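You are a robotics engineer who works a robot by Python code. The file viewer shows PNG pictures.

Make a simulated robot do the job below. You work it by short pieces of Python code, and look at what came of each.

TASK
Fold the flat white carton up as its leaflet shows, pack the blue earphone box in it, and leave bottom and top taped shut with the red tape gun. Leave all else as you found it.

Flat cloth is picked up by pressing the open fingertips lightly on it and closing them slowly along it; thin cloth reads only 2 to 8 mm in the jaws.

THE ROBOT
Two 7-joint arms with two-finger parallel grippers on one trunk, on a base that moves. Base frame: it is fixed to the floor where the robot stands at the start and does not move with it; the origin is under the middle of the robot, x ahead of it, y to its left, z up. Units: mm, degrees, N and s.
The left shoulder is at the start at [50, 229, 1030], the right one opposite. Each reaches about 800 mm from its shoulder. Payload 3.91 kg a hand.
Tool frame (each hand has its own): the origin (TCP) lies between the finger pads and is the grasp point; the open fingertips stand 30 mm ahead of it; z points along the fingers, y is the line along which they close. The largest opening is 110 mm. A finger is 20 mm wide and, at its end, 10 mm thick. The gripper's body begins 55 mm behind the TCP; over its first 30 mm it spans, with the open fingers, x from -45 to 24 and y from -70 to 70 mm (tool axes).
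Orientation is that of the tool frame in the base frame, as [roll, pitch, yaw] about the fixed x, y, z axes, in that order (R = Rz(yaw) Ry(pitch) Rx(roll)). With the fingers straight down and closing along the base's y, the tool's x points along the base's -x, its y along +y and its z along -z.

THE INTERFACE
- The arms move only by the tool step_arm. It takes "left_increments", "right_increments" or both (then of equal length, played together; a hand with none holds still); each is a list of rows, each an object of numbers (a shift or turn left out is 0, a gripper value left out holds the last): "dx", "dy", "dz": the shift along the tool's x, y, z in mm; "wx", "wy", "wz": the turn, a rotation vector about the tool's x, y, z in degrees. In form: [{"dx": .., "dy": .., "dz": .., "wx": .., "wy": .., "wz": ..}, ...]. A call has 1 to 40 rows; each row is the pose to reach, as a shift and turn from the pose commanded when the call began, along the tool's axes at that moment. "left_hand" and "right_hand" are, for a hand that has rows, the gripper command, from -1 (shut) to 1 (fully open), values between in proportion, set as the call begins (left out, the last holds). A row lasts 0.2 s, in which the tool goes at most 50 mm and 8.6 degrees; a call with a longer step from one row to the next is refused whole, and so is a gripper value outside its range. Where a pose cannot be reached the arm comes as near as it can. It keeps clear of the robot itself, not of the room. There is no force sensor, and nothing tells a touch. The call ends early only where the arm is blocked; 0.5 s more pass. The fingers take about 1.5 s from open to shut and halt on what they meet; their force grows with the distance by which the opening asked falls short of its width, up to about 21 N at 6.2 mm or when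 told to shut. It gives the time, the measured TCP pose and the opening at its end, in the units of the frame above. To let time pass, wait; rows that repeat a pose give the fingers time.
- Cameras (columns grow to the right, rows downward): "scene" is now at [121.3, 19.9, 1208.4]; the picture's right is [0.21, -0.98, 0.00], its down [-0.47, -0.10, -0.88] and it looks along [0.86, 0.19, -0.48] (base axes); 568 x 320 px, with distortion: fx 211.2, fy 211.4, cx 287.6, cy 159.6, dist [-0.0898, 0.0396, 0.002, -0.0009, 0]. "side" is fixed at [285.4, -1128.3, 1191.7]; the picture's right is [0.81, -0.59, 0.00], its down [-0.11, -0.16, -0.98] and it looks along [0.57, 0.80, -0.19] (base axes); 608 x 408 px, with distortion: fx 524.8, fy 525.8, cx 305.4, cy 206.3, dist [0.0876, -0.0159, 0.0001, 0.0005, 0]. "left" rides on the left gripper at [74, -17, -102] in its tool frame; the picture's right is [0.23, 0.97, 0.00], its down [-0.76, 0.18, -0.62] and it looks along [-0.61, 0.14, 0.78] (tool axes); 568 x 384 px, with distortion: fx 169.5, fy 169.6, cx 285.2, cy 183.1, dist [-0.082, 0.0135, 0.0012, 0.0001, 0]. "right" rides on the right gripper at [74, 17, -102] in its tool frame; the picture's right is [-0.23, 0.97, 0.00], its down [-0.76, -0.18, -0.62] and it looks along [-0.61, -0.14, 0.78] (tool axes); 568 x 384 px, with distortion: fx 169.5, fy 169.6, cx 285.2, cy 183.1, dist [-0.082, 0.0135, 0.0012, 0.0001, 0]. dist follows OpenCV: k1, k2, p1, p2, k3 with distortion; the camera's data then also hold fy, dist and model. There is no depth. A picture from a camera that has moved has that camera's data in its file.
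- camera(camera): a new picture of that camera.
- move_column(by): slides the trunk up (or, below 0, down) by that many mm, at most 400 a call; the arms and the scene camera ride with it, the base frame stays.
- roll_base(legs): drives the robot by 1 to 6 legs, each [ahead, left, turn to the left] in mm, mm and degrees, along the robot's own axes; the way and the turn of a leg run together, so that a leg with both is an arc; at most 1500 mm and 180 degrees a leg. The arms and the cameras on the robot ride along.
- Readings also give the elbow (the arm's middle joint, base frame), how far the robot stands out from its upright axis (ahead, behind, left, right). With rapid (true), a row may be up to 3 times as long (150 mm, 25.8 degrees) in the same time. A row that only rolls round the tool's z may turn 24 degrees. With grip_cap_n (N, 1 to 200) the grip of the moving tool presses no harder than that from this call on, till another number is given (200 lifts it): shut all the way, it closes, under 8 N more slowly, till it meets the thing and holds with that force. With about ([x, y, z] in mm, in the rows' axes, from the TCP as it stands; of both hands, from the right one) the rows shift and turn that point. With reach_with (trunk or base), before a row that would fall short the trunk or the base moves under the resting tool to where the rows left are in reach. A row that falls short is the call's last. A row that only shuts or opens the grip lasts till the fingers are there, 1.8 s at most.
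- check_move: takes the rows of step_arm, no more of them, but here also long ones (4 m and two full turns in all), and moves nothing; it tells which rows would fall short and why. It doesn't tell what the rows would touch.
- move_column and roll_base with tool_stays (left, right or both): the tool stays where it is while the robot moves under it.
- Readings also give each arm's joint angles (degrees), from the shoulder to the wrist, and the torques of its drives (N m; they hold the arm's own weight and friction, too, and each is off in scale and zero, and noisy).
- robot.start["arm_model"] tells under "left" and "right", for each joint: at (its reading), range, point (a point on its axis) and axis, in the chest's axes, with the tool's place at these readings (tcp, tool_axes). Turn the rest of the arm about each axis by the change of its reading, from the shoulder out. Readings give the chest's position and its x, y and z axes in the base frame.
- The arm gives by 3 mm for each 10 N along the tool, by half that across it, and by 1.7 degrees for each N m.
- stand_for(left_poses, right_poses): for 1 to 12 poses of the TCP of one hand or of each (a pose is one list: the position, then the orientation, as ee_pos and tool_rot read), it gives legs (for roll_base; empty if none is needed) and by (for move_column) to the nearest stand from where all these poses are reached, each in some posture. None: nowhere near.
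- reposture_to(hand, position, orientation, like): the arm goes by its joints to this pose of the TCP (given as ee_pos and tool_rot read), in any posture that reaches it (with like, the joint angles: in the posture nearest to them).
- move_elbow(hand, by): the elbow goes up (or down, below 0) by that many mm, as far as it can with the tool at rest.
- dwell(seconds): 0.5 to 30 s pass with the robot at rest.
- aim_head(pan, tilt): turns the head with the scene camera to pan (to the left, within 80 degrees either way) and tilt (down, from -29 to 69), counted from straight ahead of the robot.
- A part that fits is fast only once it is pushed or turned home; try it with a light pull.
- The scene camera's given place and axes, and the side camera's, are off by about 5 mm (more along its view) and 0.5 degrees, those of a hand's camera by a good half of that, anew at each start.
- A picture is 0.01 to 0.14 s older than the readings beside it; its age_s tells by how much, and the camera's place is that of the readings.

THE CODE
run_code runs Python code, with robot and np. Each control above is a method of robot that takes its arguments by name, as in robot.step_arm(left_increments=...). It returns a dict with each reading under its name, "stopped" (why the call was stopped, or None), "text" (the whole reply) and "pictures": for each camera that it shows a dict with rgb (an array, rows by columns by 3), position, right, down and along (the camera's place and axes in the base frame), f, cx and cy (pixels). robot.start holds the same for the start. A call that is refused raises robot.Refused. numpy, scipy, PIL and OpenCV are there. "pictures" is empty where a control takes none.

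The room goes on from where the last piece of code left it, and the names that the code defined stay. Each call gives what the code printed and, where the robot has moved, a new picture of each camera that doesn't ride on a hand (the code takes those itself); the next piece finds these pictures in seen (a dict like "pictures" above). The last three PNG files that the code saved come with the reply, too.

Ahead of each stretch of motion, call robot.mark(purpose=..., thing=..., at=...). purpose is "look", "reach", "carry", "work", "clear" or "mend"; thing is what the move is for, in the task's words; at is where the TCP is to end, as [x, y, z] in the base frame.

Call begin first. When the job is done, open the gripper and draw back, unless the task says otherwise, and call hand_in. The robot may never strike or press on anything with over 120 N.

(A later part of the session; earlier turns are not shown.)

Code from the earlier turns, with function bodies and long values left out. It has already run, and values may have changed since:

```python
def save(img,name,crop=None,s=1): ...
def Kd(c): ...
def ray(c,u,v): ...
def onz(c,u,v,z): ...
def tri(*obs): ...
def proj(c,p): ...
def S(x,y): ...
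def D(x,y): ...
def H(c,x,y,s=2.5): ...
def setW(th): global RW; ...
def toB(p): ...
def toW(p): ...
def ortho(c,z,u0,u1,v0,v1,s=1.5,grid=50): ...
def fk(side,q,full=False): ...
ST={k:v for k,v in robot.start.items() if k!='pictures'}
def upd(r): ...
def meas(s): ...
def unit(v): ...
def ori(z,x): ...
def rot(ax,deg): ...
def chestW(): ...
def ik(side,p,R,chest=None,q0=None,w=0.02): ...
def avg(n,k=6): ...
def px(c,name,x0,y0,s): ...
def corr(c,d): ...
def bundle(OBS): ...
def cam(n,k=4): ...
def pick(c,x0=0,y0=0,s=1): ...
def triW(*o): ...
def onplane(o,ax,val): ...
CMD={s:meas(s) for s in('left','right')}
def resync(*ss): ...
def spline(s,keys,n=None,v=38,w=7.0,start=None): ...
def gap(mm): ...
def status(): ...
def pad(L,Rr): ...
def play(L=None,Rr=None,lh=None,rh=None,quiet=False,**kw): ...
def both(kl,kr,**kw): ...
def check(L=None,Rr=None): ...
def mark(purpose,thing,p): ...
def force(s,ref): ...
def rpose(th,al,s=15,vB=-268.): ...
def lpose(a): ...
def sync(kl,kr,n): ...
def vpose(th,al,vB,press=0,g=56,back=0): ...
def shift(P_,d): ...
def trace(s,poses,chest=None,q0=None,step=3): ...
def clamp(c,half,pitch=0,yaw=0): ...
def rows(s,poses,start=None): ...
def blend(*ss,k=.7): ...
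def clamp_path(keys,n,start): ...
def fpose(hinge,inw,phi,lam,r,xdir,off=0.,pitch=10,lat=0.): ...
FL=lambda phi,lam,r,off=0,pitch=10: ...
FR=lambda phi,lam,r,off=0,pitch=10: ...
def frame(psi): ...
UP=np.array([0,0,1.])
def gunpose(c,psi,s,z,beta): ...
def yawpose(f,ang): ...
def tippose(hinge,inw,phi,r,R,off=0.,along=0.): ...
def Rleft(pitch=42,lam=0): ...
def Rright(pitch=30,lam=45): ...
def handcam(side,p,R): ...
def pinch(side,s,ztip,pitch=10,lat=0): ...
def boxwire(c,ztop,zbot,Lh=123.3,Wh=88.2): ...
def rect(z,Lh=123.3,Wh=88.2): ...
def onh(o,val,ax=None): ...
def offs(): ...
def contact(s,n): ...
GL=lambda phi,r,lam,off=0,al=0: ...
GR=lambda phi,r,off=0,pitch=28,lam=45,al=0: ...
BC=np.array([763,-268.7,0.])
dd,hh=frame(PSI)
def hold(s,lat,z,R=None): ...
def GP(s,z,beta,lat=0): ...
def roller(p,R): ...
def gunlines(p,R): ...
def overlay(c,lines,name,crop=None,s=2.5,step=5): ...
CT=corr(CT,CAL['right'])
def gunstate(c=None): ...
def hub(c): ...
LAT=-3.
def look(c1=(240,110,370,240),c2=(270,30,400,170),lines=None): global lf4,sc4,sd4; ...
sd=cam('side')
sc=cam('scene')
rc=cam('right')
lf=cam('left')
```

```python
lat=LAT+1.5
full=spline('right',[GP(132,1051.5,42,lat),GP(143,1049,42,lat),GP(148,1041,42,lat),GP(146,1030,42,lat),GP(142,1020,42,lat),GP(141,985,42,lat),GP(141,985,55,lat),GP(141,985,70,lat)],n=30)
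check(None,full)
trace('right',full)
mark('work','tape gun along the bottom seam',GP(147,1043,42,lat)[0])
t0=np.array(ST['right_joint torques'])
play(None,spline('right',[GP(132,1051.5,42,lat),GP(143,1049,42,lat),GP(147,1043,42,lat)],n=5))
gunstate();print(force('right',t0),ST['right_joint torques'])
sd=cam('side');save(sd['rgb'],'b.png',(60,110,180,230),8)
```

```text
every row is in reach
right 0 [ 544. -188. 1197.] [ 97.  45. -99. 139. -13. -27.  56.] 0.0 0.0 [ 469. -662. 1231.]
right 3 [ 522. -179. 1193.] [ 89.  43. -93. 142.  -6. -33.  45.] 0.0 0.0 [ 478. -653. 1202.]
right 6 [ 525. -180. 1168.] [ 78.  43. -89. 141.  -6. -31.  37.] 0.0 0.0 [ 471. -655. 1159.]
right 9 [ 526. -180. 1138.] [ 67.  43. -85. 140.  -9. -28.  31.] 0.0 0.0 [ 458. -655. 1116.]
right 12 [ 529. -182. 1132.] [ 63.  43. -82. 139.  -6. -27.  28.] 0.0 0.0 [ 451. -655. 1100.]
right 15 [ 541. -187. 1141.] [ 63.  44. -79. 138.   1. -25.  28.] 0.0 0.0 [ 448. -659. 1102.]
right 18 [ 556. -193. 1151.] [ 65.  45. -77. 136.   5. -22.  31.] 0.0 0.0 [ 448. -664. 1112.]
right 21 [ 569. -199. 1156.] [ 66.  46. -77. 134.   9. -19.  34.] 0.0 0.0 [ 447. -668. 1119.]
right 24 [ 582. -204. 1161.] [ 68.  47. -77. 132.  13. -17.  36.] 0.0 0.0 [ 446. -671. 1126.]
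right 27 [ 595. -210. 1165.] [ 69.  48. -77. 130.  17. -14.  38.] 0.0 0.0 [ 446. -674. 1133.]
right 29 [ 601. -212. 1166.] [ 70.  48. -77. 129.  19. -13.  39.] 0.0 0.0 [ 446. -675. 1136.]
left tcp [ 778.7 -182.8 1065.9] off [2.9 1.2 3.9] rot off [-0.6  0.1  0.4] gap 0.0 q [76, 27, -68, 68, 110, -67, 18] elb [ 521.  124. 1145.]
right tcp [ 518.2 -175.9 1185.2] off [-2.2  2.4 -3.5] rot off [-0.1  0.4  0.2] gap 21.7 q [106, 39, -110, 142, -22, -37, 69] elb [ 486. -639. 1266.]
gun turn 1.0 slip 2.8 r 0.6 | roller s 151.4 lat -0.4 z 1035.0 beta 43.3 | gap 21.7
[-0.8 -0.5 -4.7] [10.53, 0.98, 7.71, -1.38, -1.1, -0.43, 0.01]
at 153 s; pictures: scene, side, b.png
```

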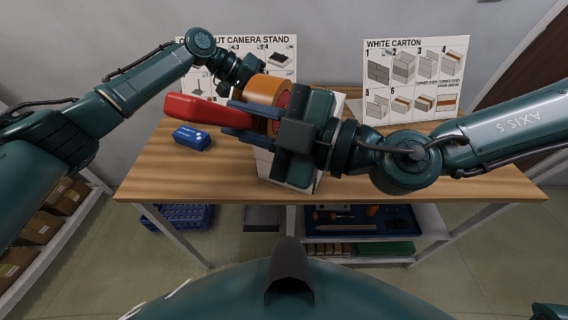

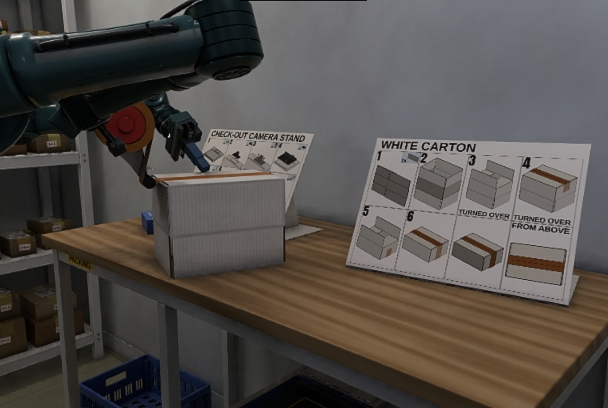

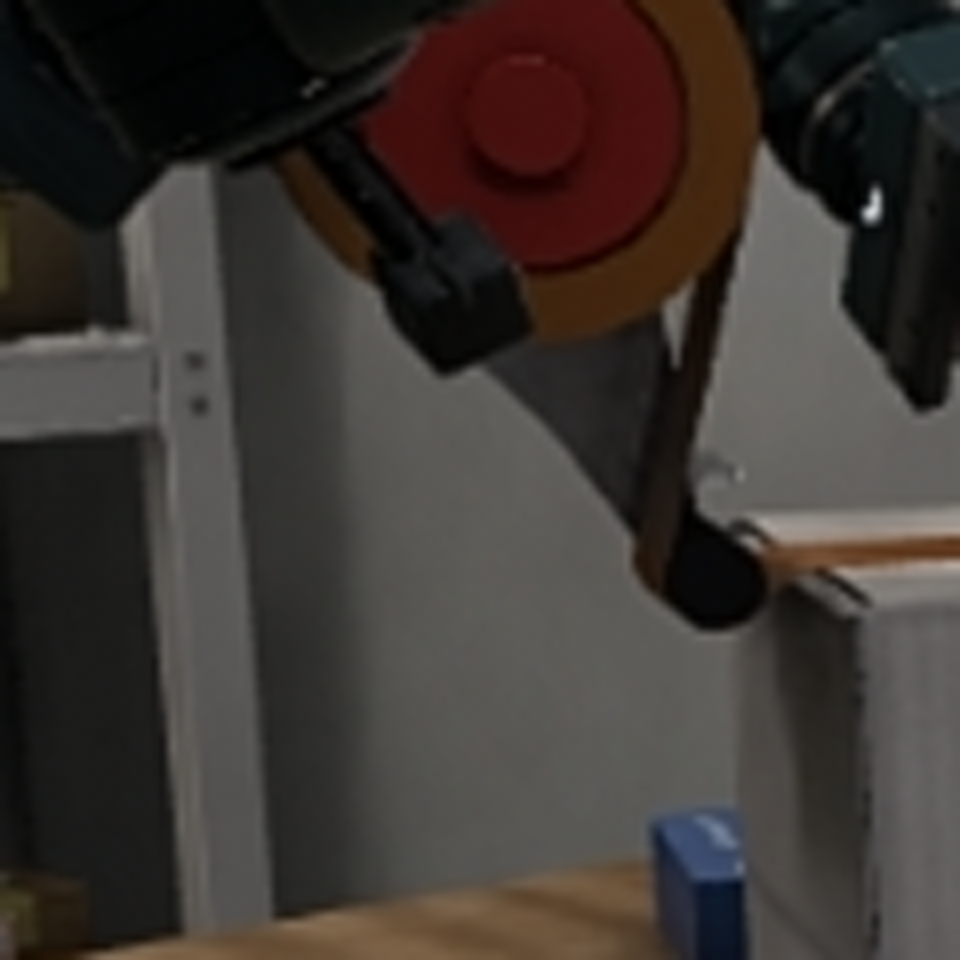

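```python
def onlat(o,latv):
    p,r=ray(*o);p=toW(p);r=toW(r);t=(latv-(p-BC)@hh)/(r@hh);x=p+r*t;return np.array([(x-BC)@dd,latv,x[2]]).round(1)
k=pick(sd,60,110,8)
print(onlat(k(716,582),-25),onlat(k(740,472),-25),onlat(k(740,472),0),onlat(k(862,612),-88),onlat(k(735,535),88))
play(None,spline('right',[GP(142,1035,42,lat),GP(138,1026,42,lat)],n=4))
gunstate();print(force('right',t0),ST['right_joint torques'])
sd=cam('side');save(sd['rgb'],'b.png',(60,110,180,230),8)
```

```text
[ 148.   -25.  1036.8] [ 140.6  -25.  1064. ] [ 136.6    0.  1061. ] [ 124.7  -88.  1036.3] [ 124.8   88.  1033.4]
left tcp [ 778.6 -182.8 1066. ] off [2.8 1.2 4. ] rot off [-0.6 -0.   0.4] gap 0.0 q [76, 27, -68, 68, 110, -67, 18] elb [ 521.  124. 1145.]
right tcp [ 526.5 -179.7 1169.4] off [-2.3  2.  -2.3] rot off [0.1 0.5 0.2] gap 21.7 q [103, 40, -112, 141, -27, -36, 70] elb [ 482. -647. 1253.]
gun turn 1.2 slip 2.8 r 0.6 | roller s 143.4 lat -0.4 z 1018.4 beta 43.7 | gap 21.7
[-1.6  2.7 -4.1] [10.28, 1.92, 7.3, -1.75, -1.21, -0.86, -0.42]
at 154 s; pictures: scene, side, b.png
```

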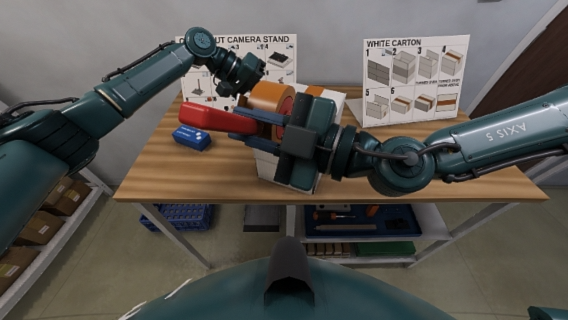

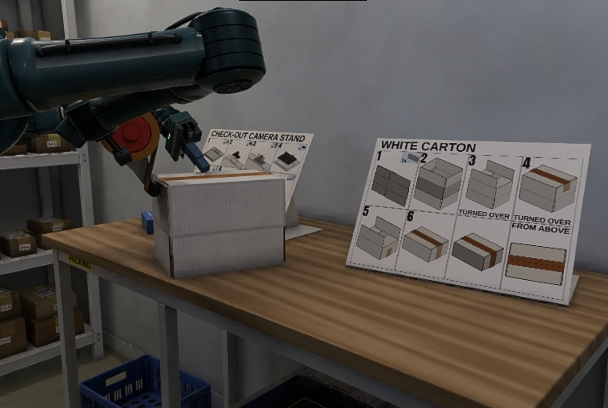

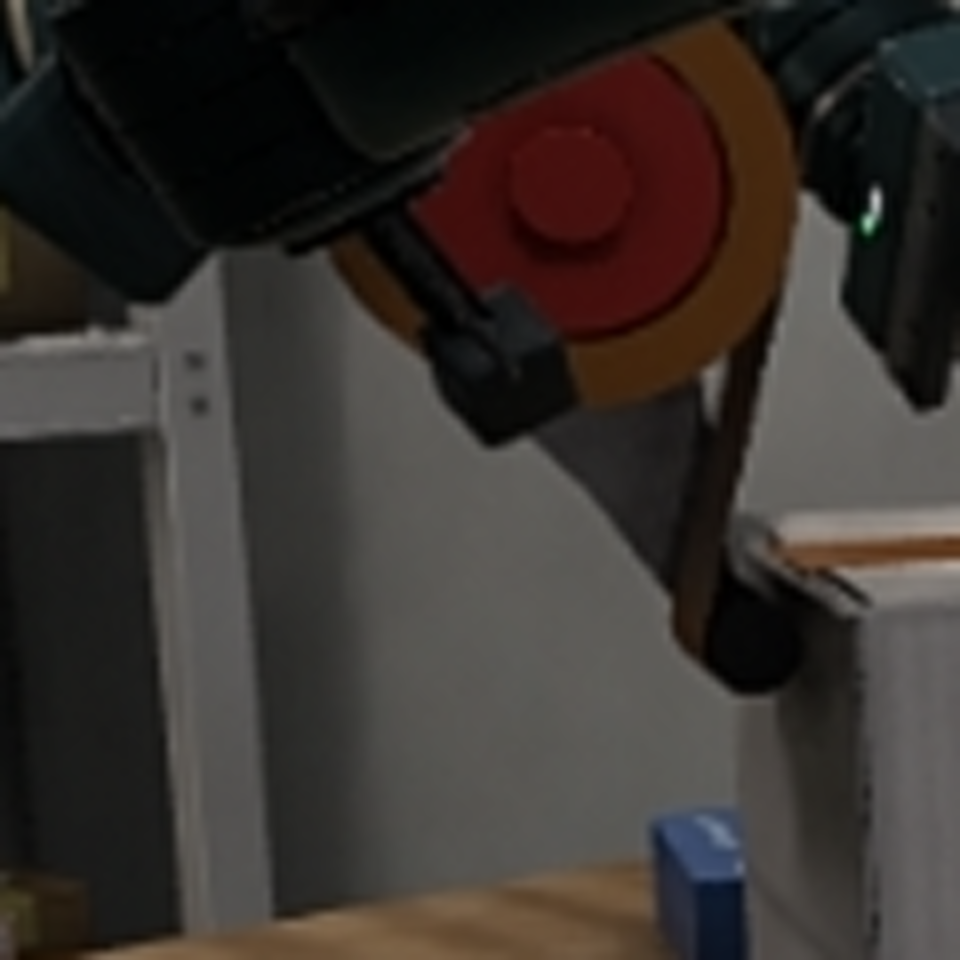

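```python
k=pick(sd,60,110,8)
print(onlat(k(752,646),-25),onlat(k(862,612),-88),onlat(k(735,535),88))
p,R=meas('right');R2=R@rot([0,0,1],1.2)
overlay(sd,rect(1036)+rect(952),'a.png',(120,150,190,220),12,step=6)
sc=cam('scene');save(sc['rgb'],'b.png',(230,70,350,200),7)
lf=cam('left');save(lf['rgb'],'c.png',(180,0,500,160),3)
```

```text
[ 140.3  -25.  1020. ] [ 124.7  -88.  1036.3] [ 124.8   88.  1033.4]
at 154 s; pictures: a.png, b.png, c.png
```

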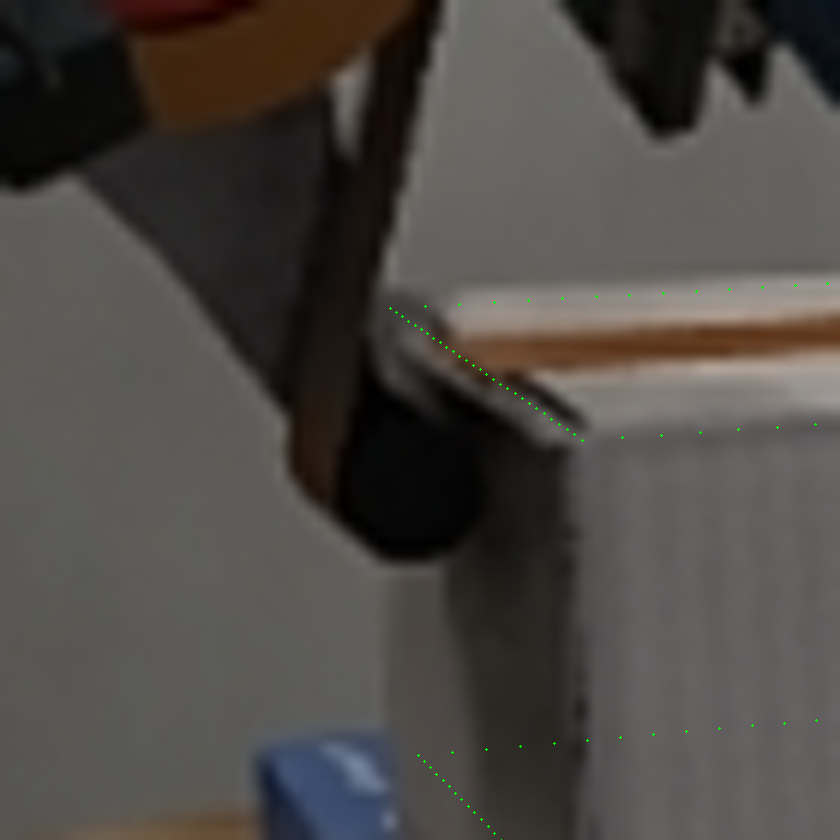

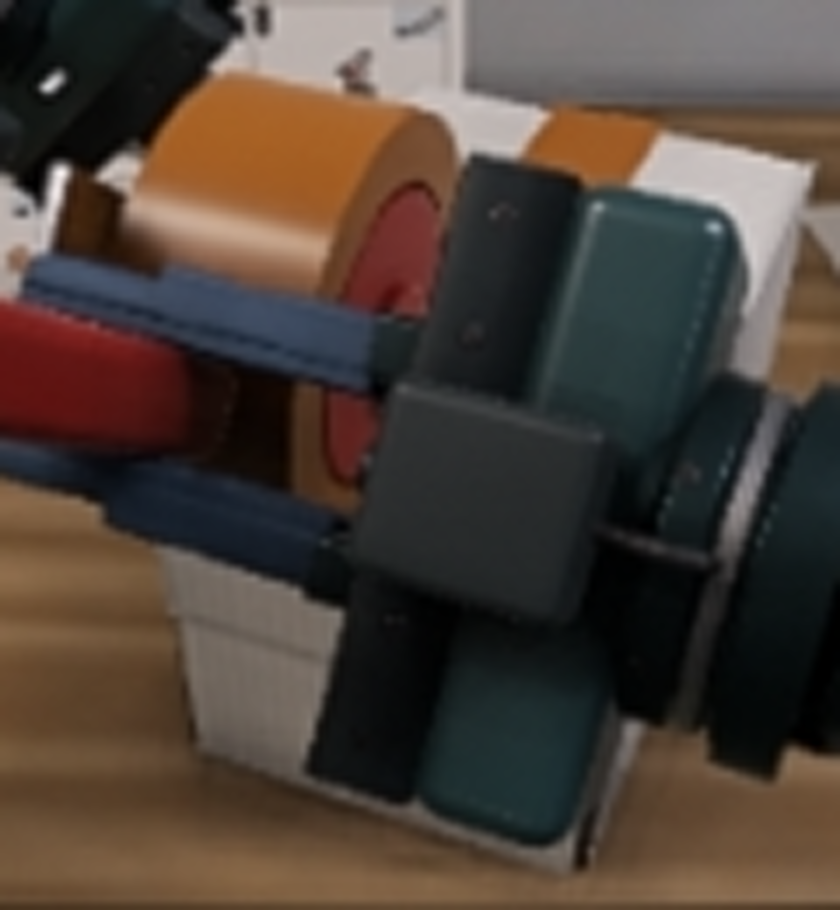

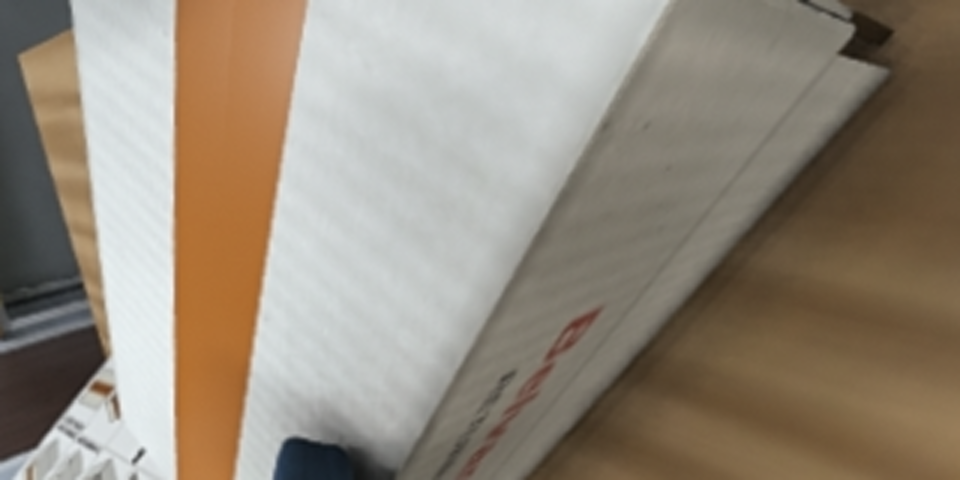

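```python
play(None,spline('right',[GP(135,1019,41,lat),GP(134.5,1008,40,lat)],n=4))
gunstate();print(force('right',t0),ST['right_joint torques'])
sd=cam('side');save(sd['rgb'],'b.png',(60,110,180,230),8)
overlay(sd,rect(1036),'a.png',(120,150,190,220),12,step=6)
```

```text
left tcp [ 778.6 -182.8 1066. ] off [2.8 1.2 4. ] rot off [-0.6 -0.   0.4] gap 0.0 q [76, 27, -68, 68, 110, -67, 18] elb [ 521.  124. 1145.]
right tcp [ 526.4 -179.3 1147.4] off [-1.   1.9 -2.3] rot off [-0.   0.5  0.1] gap 22.2 q [99, 39, -113, 140, -32, -37, 68] elb [ 487. -639. 1240.]
gun turn 3.0 slip 3.2 r 0.6 | roller s 142.7 lat -0.6 z 996.6 beta 43.5 | gap 22.2
[-0.5  1.8 -5.6] [10.91, 1.31, 7.93, -0.94, -1.09, -0.88, -0.37]
at 155 s; pictures: scene, side, b.png, a.png
```

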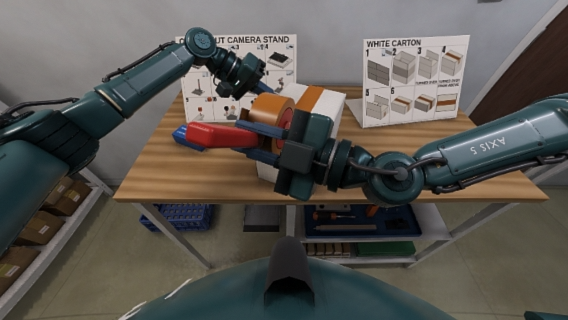

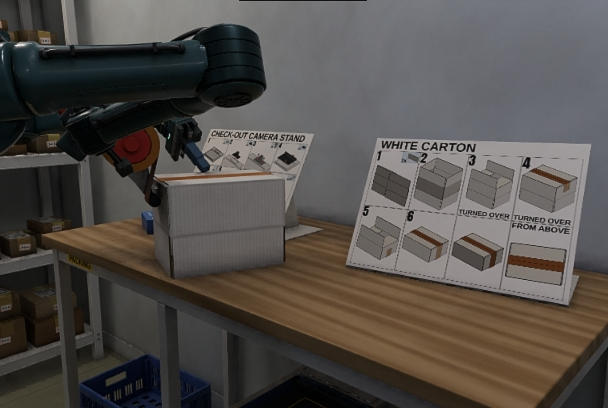

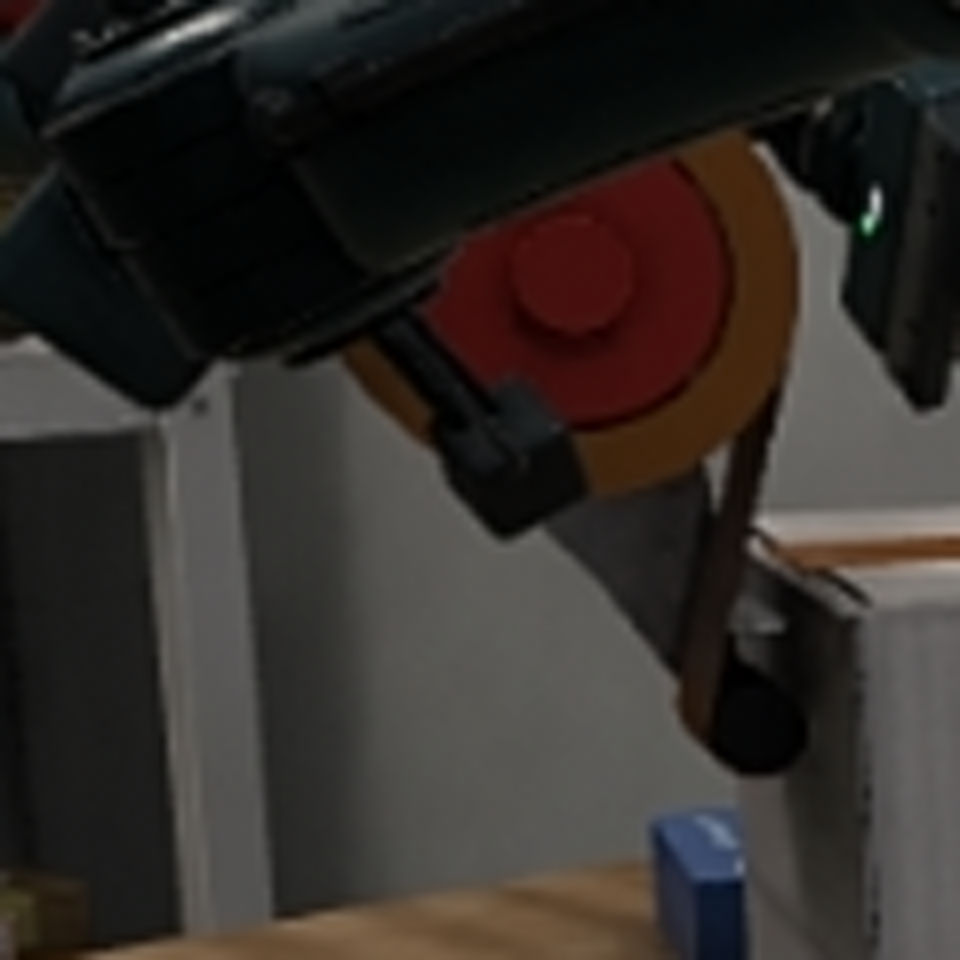

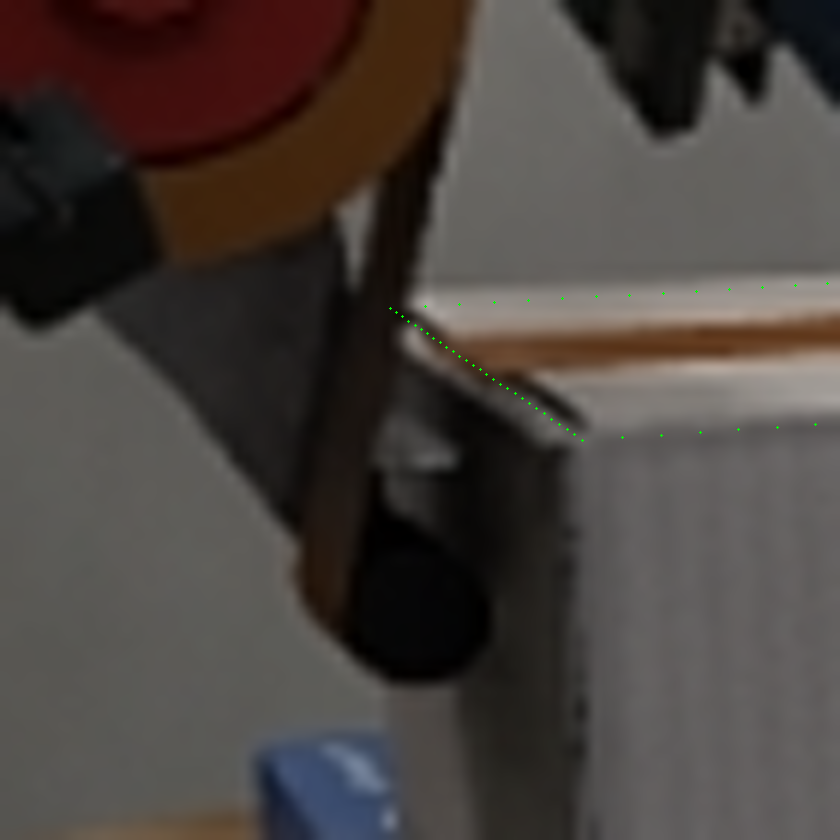

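```python
def about(pose,pt,ax,deg):
    M=rot(ax,deg);return pt+M@(pose[0]-pt),M@pose[1]
AXB=np.cross(dd,UP)   # positive turn raises beta
P1=GP(135,984,40,lat);pv=BC+dd*139.5+UP*974
P2=about(P1,pv,AXB,8)
print(np.degrees(np.arcsin(-P2[1][2,0])))
play(None,spline('right',[GP(135,990,40,lat),P1,P2],n=7))
gunstate();print(force('right',t0),ST['right_joint torques'])
sd=cam('side');save(sd['rgb'],'b.png',(70,120,190,240),8)
```

```text
48.00000000000001
left tcp [ 778.6 -182.8 1065.9] off [2.8 1.2 3.9] rot off [-0.6 -0.   0.4] gap 0.0 q [76, 27, -68, 68, 110, -67, 18] elb [ 521.  124. 1145.]
right tcp [ 544.2 -186.4 1137. ] off [-3.2  3.2 -2.8] rot off [-0.   0.4 -0.1] gap 22.2 q [94, 42, -111, 137, -36, -32, 77] elb [ 479. -649. 1218.]
gun turn 2.9 slip 3.1 r 0.6 | roller s 145.0 lat -0.4 z 972.8 beta 51.3 | gap 22.2
[ 0.6  3.5 -5.8] [10.57, 1.5, 8.3, -0.44, -0.98, -1.04, -0.32]
at 157 s; pictures: scene, side, b.png
```

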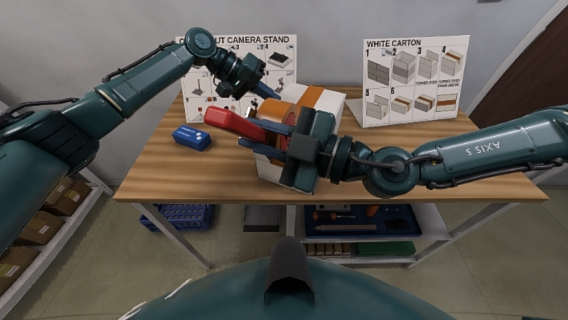

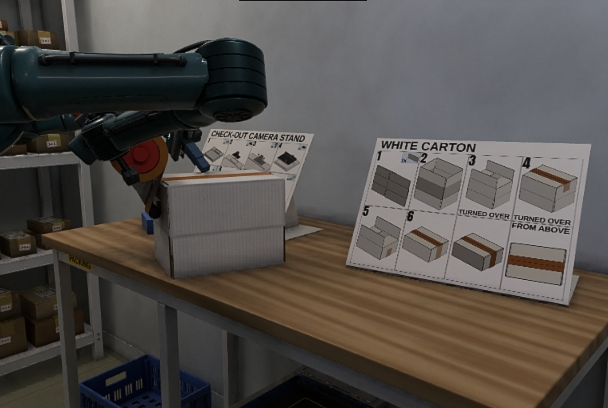

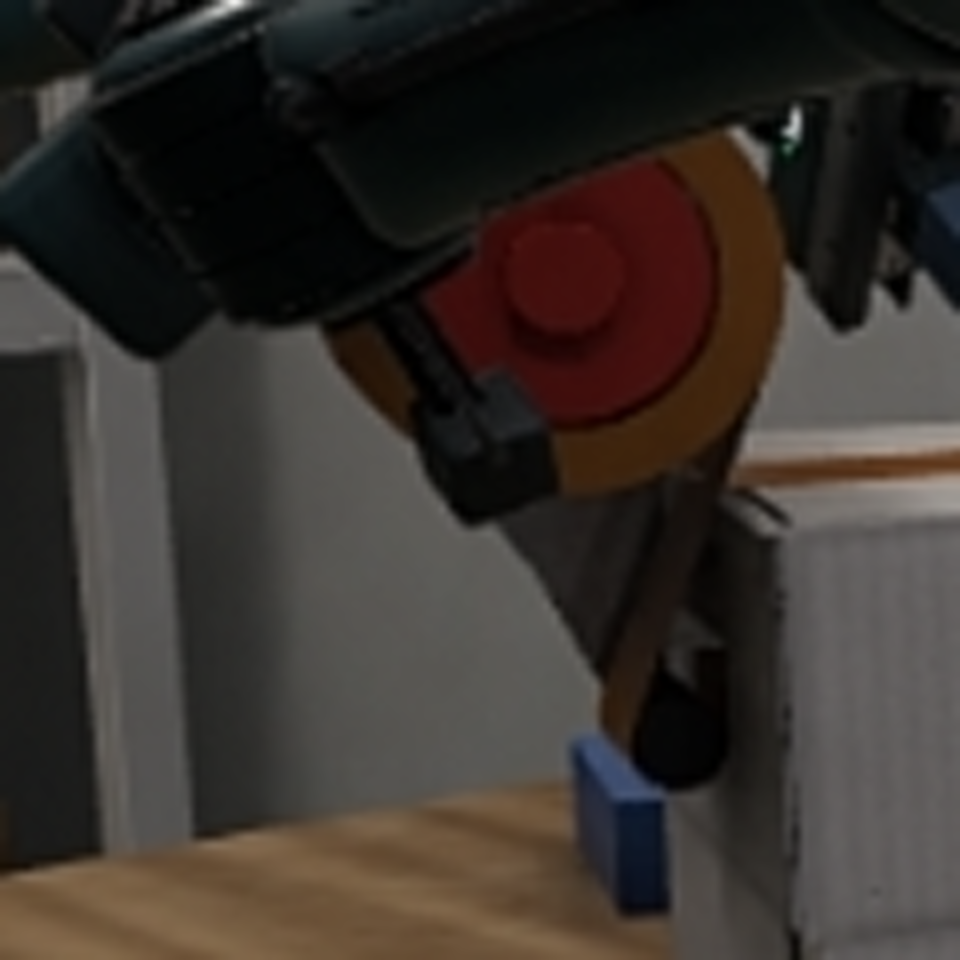

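```python
mark('work','tape gun: cut the tape',about(P1,pv,AXB,17)[0])
P3=about(P1,pv,AXB,17)
play(None,spline('right',[P3],n=4))
gunstate();print(force('right',t0),ST['right_joint torques'])
sd=cam('side');save(sd['rgb'],'b.png',(70,120,190,240),8)
save(np.clip(sd['rgb'].astype(float)*2.2,0,255).astype(np.uint8),'a.png',(130,165,190,225),15)
```

```text
left tcp [ 779.  -182.6 1066.2] off [3.3 1.3 4.2] rot off [-0.7 -0.4  0.7] gap 0.0 q [76, 27, -68, 68, 110, -67, 18] elb [ 521.  124. 1145.]
right tcp [ 565.3 -197.1 1155.3] off [-6.9  3.1  3.5] rot off [ 0.1 -0.   0.6] gap 23.2 q [93, 46, -105, 134, -34, -24, 85] elb [ 469. -667. 1211.]
gun turn 4.5 slip 2.5 r 0.6 | roller s 152.2 lat -0.4 z 978.6 beta 61.5 | gap 23.2
[-8.   5.2  3.8] [8.22, 4.14, 4.45, -5.27, -0.16, -1.45, -0.43]
at 158 s; pictures: scene, side, b.png, a.png
```

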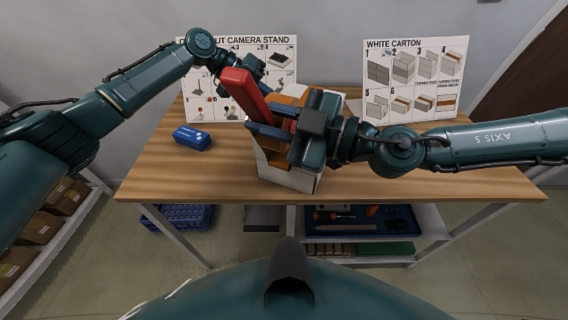

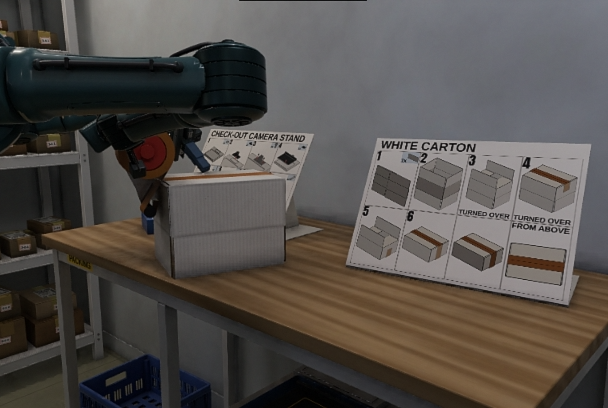

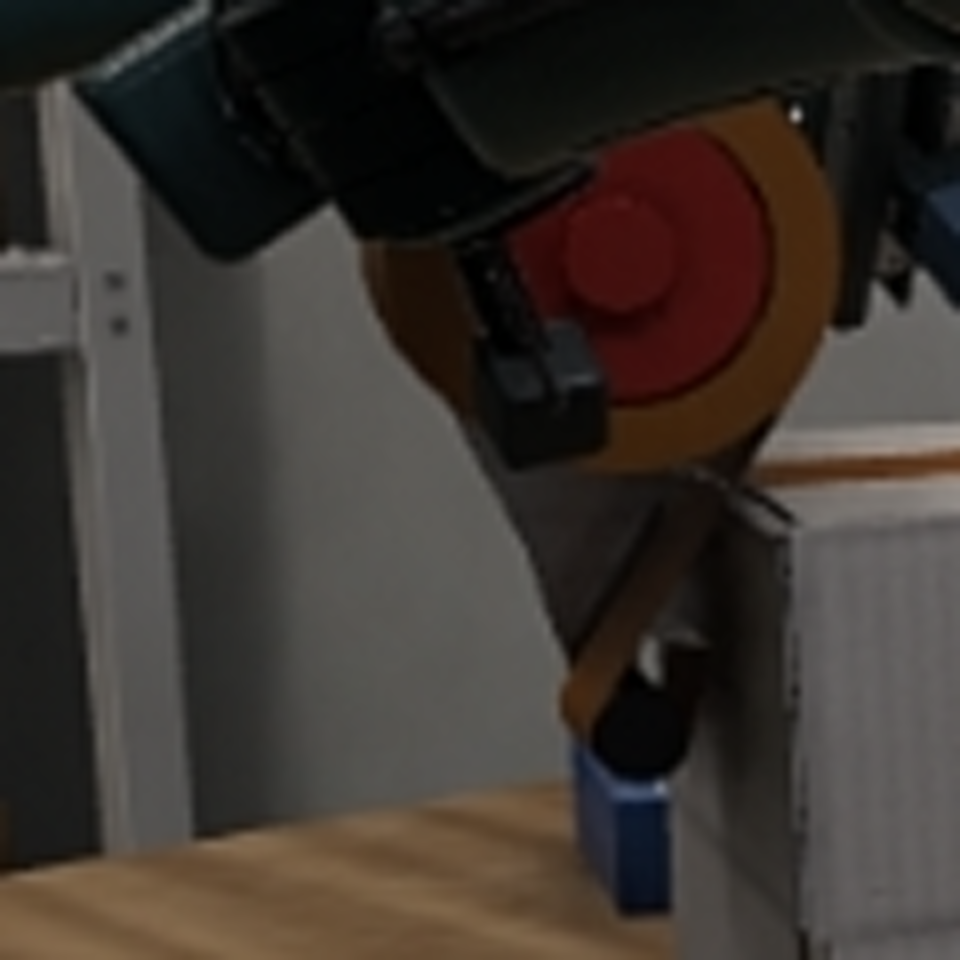

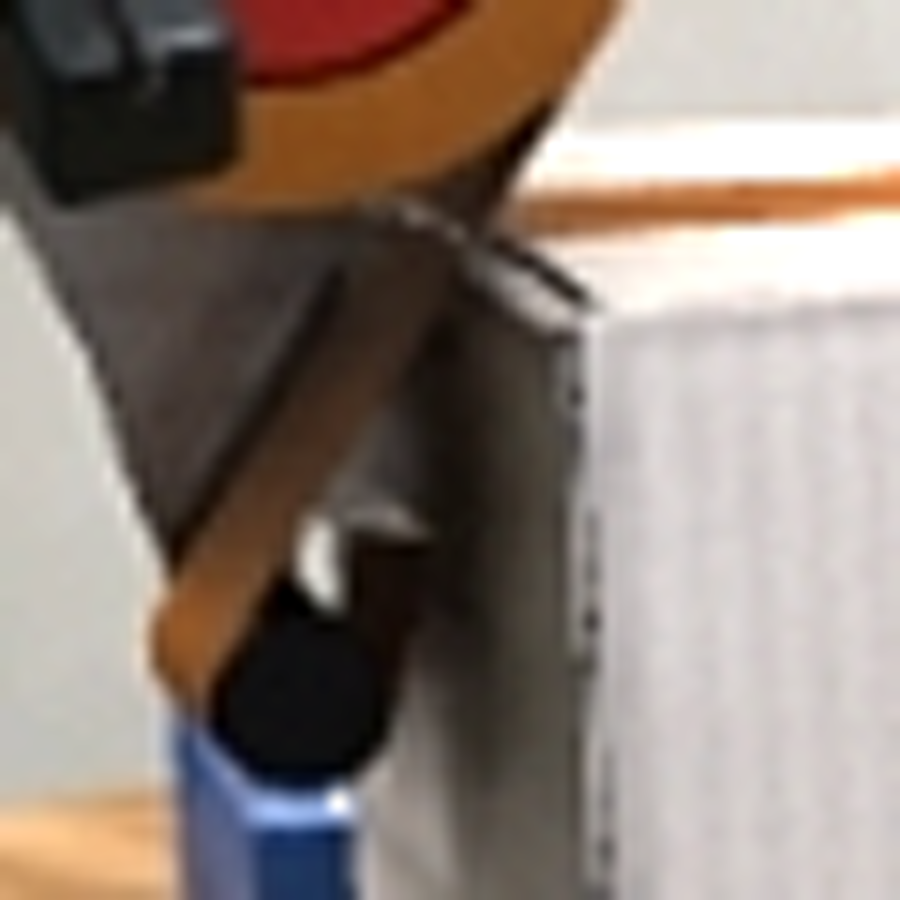

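```python
P4=shift(about(P1,pv,AXB,15),dd*22+UP*8)
mark('clear','tape gun',P4[0])
play(None,spline('right',[P4],n=3))
gunstate();print(force('right',t0),ST['right_joint torques'])
sd=cam('side');save(sd['rgb'],'b.png',(70,120,190,240),8)
save(np.clip(sd['rgb'].astype(float)*2.2,0,255).astype(np.uint8),'a.png',(125,165,185,225),15)
```

```text
left tcp [ 779.1 -182.8 1065.9] off [3.3 1.2 3.9] rot off [-0.6 -0.1  0.5] gap 0.0 q [77, 27, -68, 68, 110, -67, 18] elb [ 521.  127. 1141.]
right tcp [ 543.6 -187.5 1154.4] off [-2.8  1.7 -3.1] rot off [-0.2  0.2 -0.2] gap 22.2 q [97, 43, -109, 138, -30, -31, 82] elb [ 478. -652. 1228.]
gun turn 1.5 slip 3.3 r 0.6 | roller s 160.5 lat -1.9 z 982.5 beta 56.6 | gap 22.2
[ 0.2 -2.3 -4.8] [10.43, -0.1, 8.23, -0.37, -0.9, -0.44, -0.1]
at 159 s; pictures: scene, side, b.png, a.png
```

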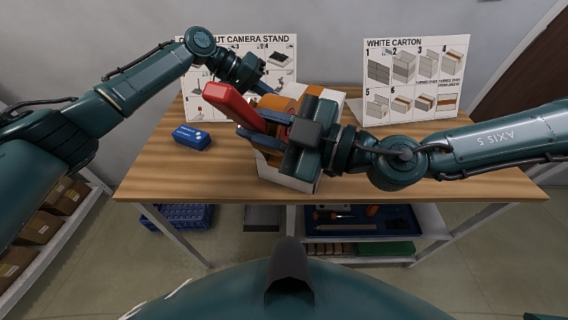

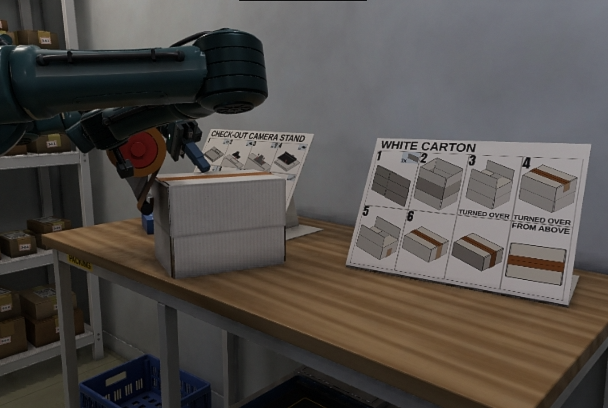

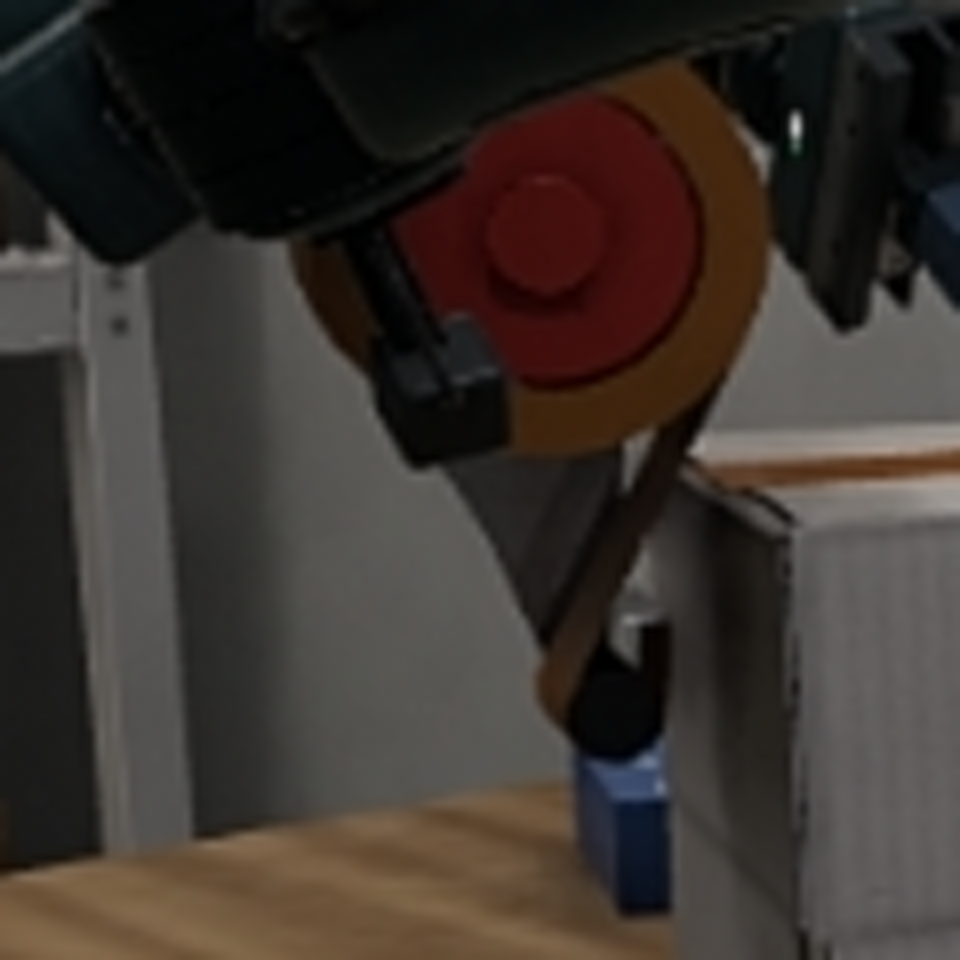

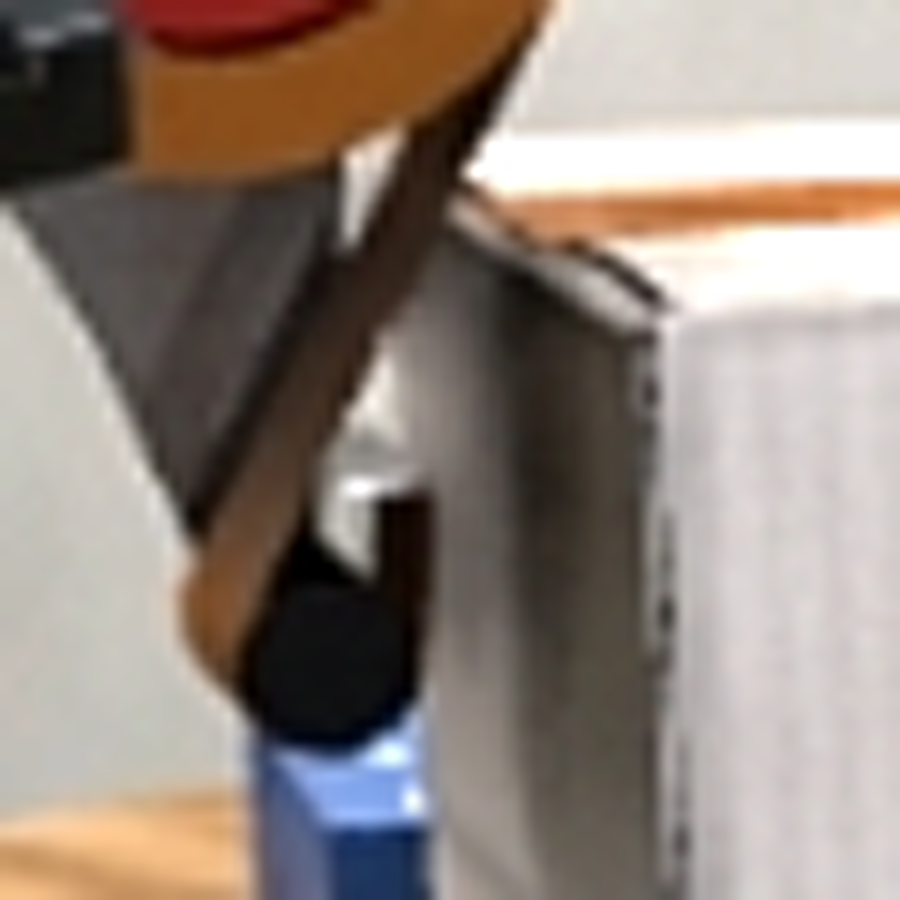

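```python
P5=shift(P4,dd*25+UP*25-hh*30);P6=shift(P4,dd*10+UP*70-hh*190)
Rr=spline('right',[P5,P6]);check(None,Rr);trace('right',Rr)
mark('carry','tape gun',P6[0])
play(None,Rr)
gunstate()
sd=cam('side');sc=cam('scene')
save(sc['rgb'],'b.png',(230,70,370,200),7)
save(np.clip(sd['rgb'].astype(float)*2.0,0,255).astype(np.uint8),'a.png',(135,160,205,230),13)
```

```text
right hand would fall short: row 2, 3, 4, 5, 6, 7, 8 (row 2: joint 4 at its end (1 is at the shoulder); short by 11.0 mm and 0.0 degrees; the last pose is in reach with the trunk moved by -150.0 mm; with reach_with the robot looks for a place from which the rows are in reach)
right 0 [ 537. -192. 1164.] [ 88.  46. -98. 140. -18. -28.  66.] 0.0 0.0 [ 465. -667. 1193.]
right 3 [ 486. -246. 1205.] [ 115.   59. -117.  144.  -56.  -15.  115.] 28.4 7.1 [ 400. -712. 1272.]
right 6 [ 463. -346. 1227.] [ 65.  92. -58. 144.  -5.  24.  68.] 33.2 8.9 [ 248. -766. 1211.]
right 7 [ 463. -360. 1228.] [106.  95. -97. 144.  -9.  28.  71.] 30.3 8.1 [ 228. -766. 1200.]
left tcp [ 778.9 -182.8 1065.9] off [3.1 1.2 3.9] rot off [-0.6 -0.1  0.5] gap 0.0 q [77, 27, -68, 68, 110, -67, 18] elb [ 521.  127. 1141.]
right tcp [ 520.7 -196.9 1174.1] off [ 57.8 163.3 -53.4] rot off [-0.2  0.2 -0.2] gap 22.2 q [102, 45, -110, 144, -25, -33, 80] elb [ 465. -664. 1246.]
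gun turn 1.4 slip 3.3 r 0.6 | roller s 177.7 lat -19.5 z 1002.3 beta 56.5 | gap 22.2
at 160 s; pictures: scene, side, b.png, a.png
```

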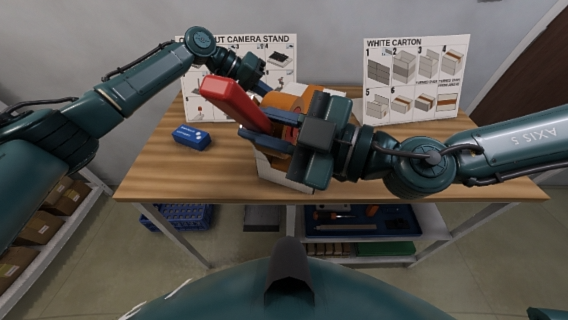

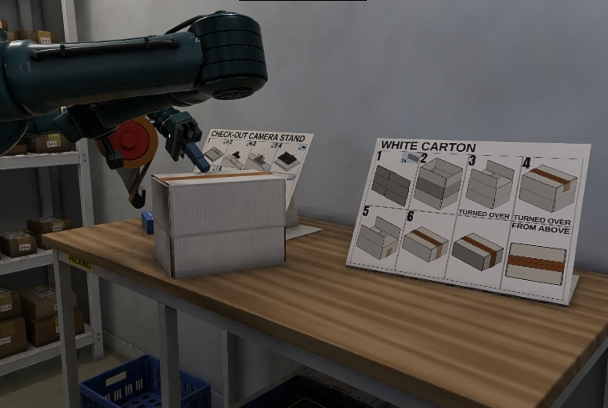

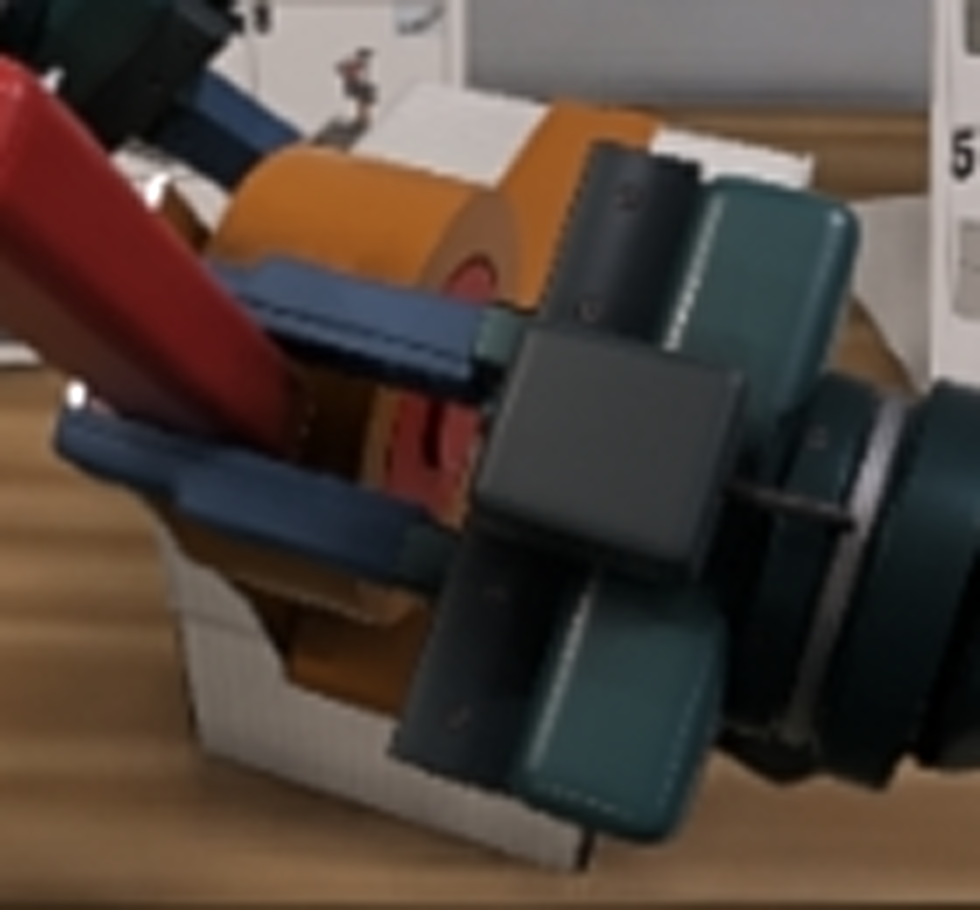

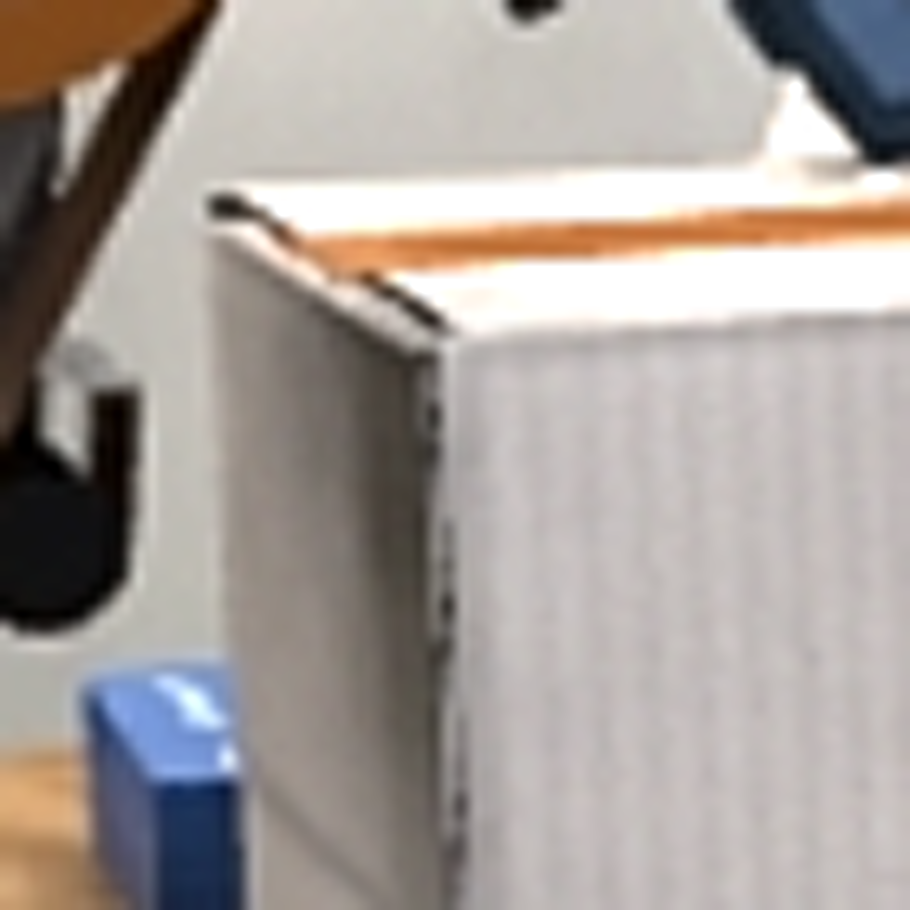

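```python
_r=robot.camera(camera='side')
CMD['right']=(meas('right')[0]-np.array([-2.5,1.8,-3.0]),CMD['right'][1])
_play0=play
def play(L=None,Rr=None,lh=None,rh=None,quiet=False,force_=False,**kw):
    if (L or Rr) and not force_:
        L_,R_,n=pad(L,Rr);a={};idx=np.unique(np.linspace(0,n-1,min(n,40)).round().astype(int))
        if L_:a['left_increments']=rows('left',[L_[i] for i in idx])
        if R_:a['right_increments']=rows('right',[R_[i] for i in idx])
        t=robot.check_move(**a)['text']
        if 'every row' not in t: print(t);raise RuntimeError('would fall short; not moved')
    r=_play0(L,Rr,lh=lh,rh=rh,quiet=quiet,**kw)
    if 'short' in r['text'].split('\n')[0] or offs()>25: print('NOTE',r['text'][:400])
    return r
print(CMD['right'][0],roller(*CMD['right'])-BC)
keys=[GP(160,1062,57,-35),GP(110,1085,62,-70),GP(-20,1090,72,-120),GP(-140,1075,80,-130),GP(-162,1010,82,-130),GP(-162,950,82,-125)]
Rr=spline('right',keys);print(len(Rr));check(None,Rr);trace('right',Rr,q0=ST['right_joint angles'],step=2)
print(CT.keys() if hasattr(CT,'keys') else CT)
def hand_cam(s,pose):
    c=dict(CT);p,R=pose
    for k_ in('right','down','along'): c[k_]=toB(R@CT[k_])
    c['position']=toB(p+R@CT['position']);return c
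for kk in keys[-3:]:
    c=hand_cam('right',kk);print([proj(c,toB(np.array([BC+dd*-120+hh*l+UP*z]))).round(0).tolist() for l in(-24,24) for z in(1035,995)])
```

```text
[ 523.15428658 -198.67337014 1177.1       ] [-166.02635268   49.55577405 1010.05280295]
19
every row is in reach
right 0 [ 524. -201. 1190.] [ 93.  49. -97. 144. -11. -29.  65.] 0.0 0.0 [ 457. -676. 1215.]
right 2 [ 539. -229. 1240.] [100.  56. -91. 142.   9. -19.  58.] 0.0 0.0 [ 424. -702. 1237.]
right 4 [ 582. -280. 1261.] [ 111.   64. -100.  134.   17.   -2.   57.] 0.0 0.0 [ 380. -727. 1255.]
right 6 [ 630. -326. 1268.] [ 113.   67. -103.  123.    3.   13.   75.] 0.0 0.0 [ 366. -734. 1254.]
right 8 [ 683. -369. 1271.] [102.  66. -93. 109.  -7.  25.  86.] 0.0 0.0 [ 377. -732. 1235.]
right 10 [ 741. -406. 1271.] [ 95.  61. -85.  92. -10.  37.  90.] 0.0 0.0 [ 404. -718. 1221.]
right 12 [ 807. -439. 1265.] [ 91.  51. -80.  70. -12.  50.  91.] 0.0 0.0 [ 446. -686. 1212.]
right 14 [ 850. -458. 1246.] [ 89.  42. -77.  51. -13.  60.  91.] 0.0 0.0 [ 479. -651. 1203.]
right 16 [ 866. -464. 1176.] [ 81.  38. -75.  42. -13.  65.  84.] 0.0 0.0 [ 491. -632. 1172.]
right 18 [ 867. -459. 1133.] [ 77.  36. -74.  39. -12.  65.  79.] 0.0 0.0 [ 493. -625. 1152.]
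right 18 [ 867. -459. 1133.] [ 77.  36. -74.  39. -12.  65.  79.] 0.0 0.0 [ 493. -625. 1152.]
dict_keys(['position', 'right', 'down', 'along', 'f', 'cx', 'cy', 'fy', 'dist', 'model', 'age_s', 'rgb'])
[[[328.0, -693.0]], [[586.0, -8431.0]], [[303.0, -221.0]], [[322.0, -937.0]]]
[[[334.0, -73.0]], [[353.0, -267.0]], [[323.0, -41.0]], [[326.0, -123.0]]]
[[[331.0, 24.0]], [[333.0, -36.0]], [[322.0, 30.0]], [[323.0, -16.0]]]
at 160 s; pictures: scene, side
```

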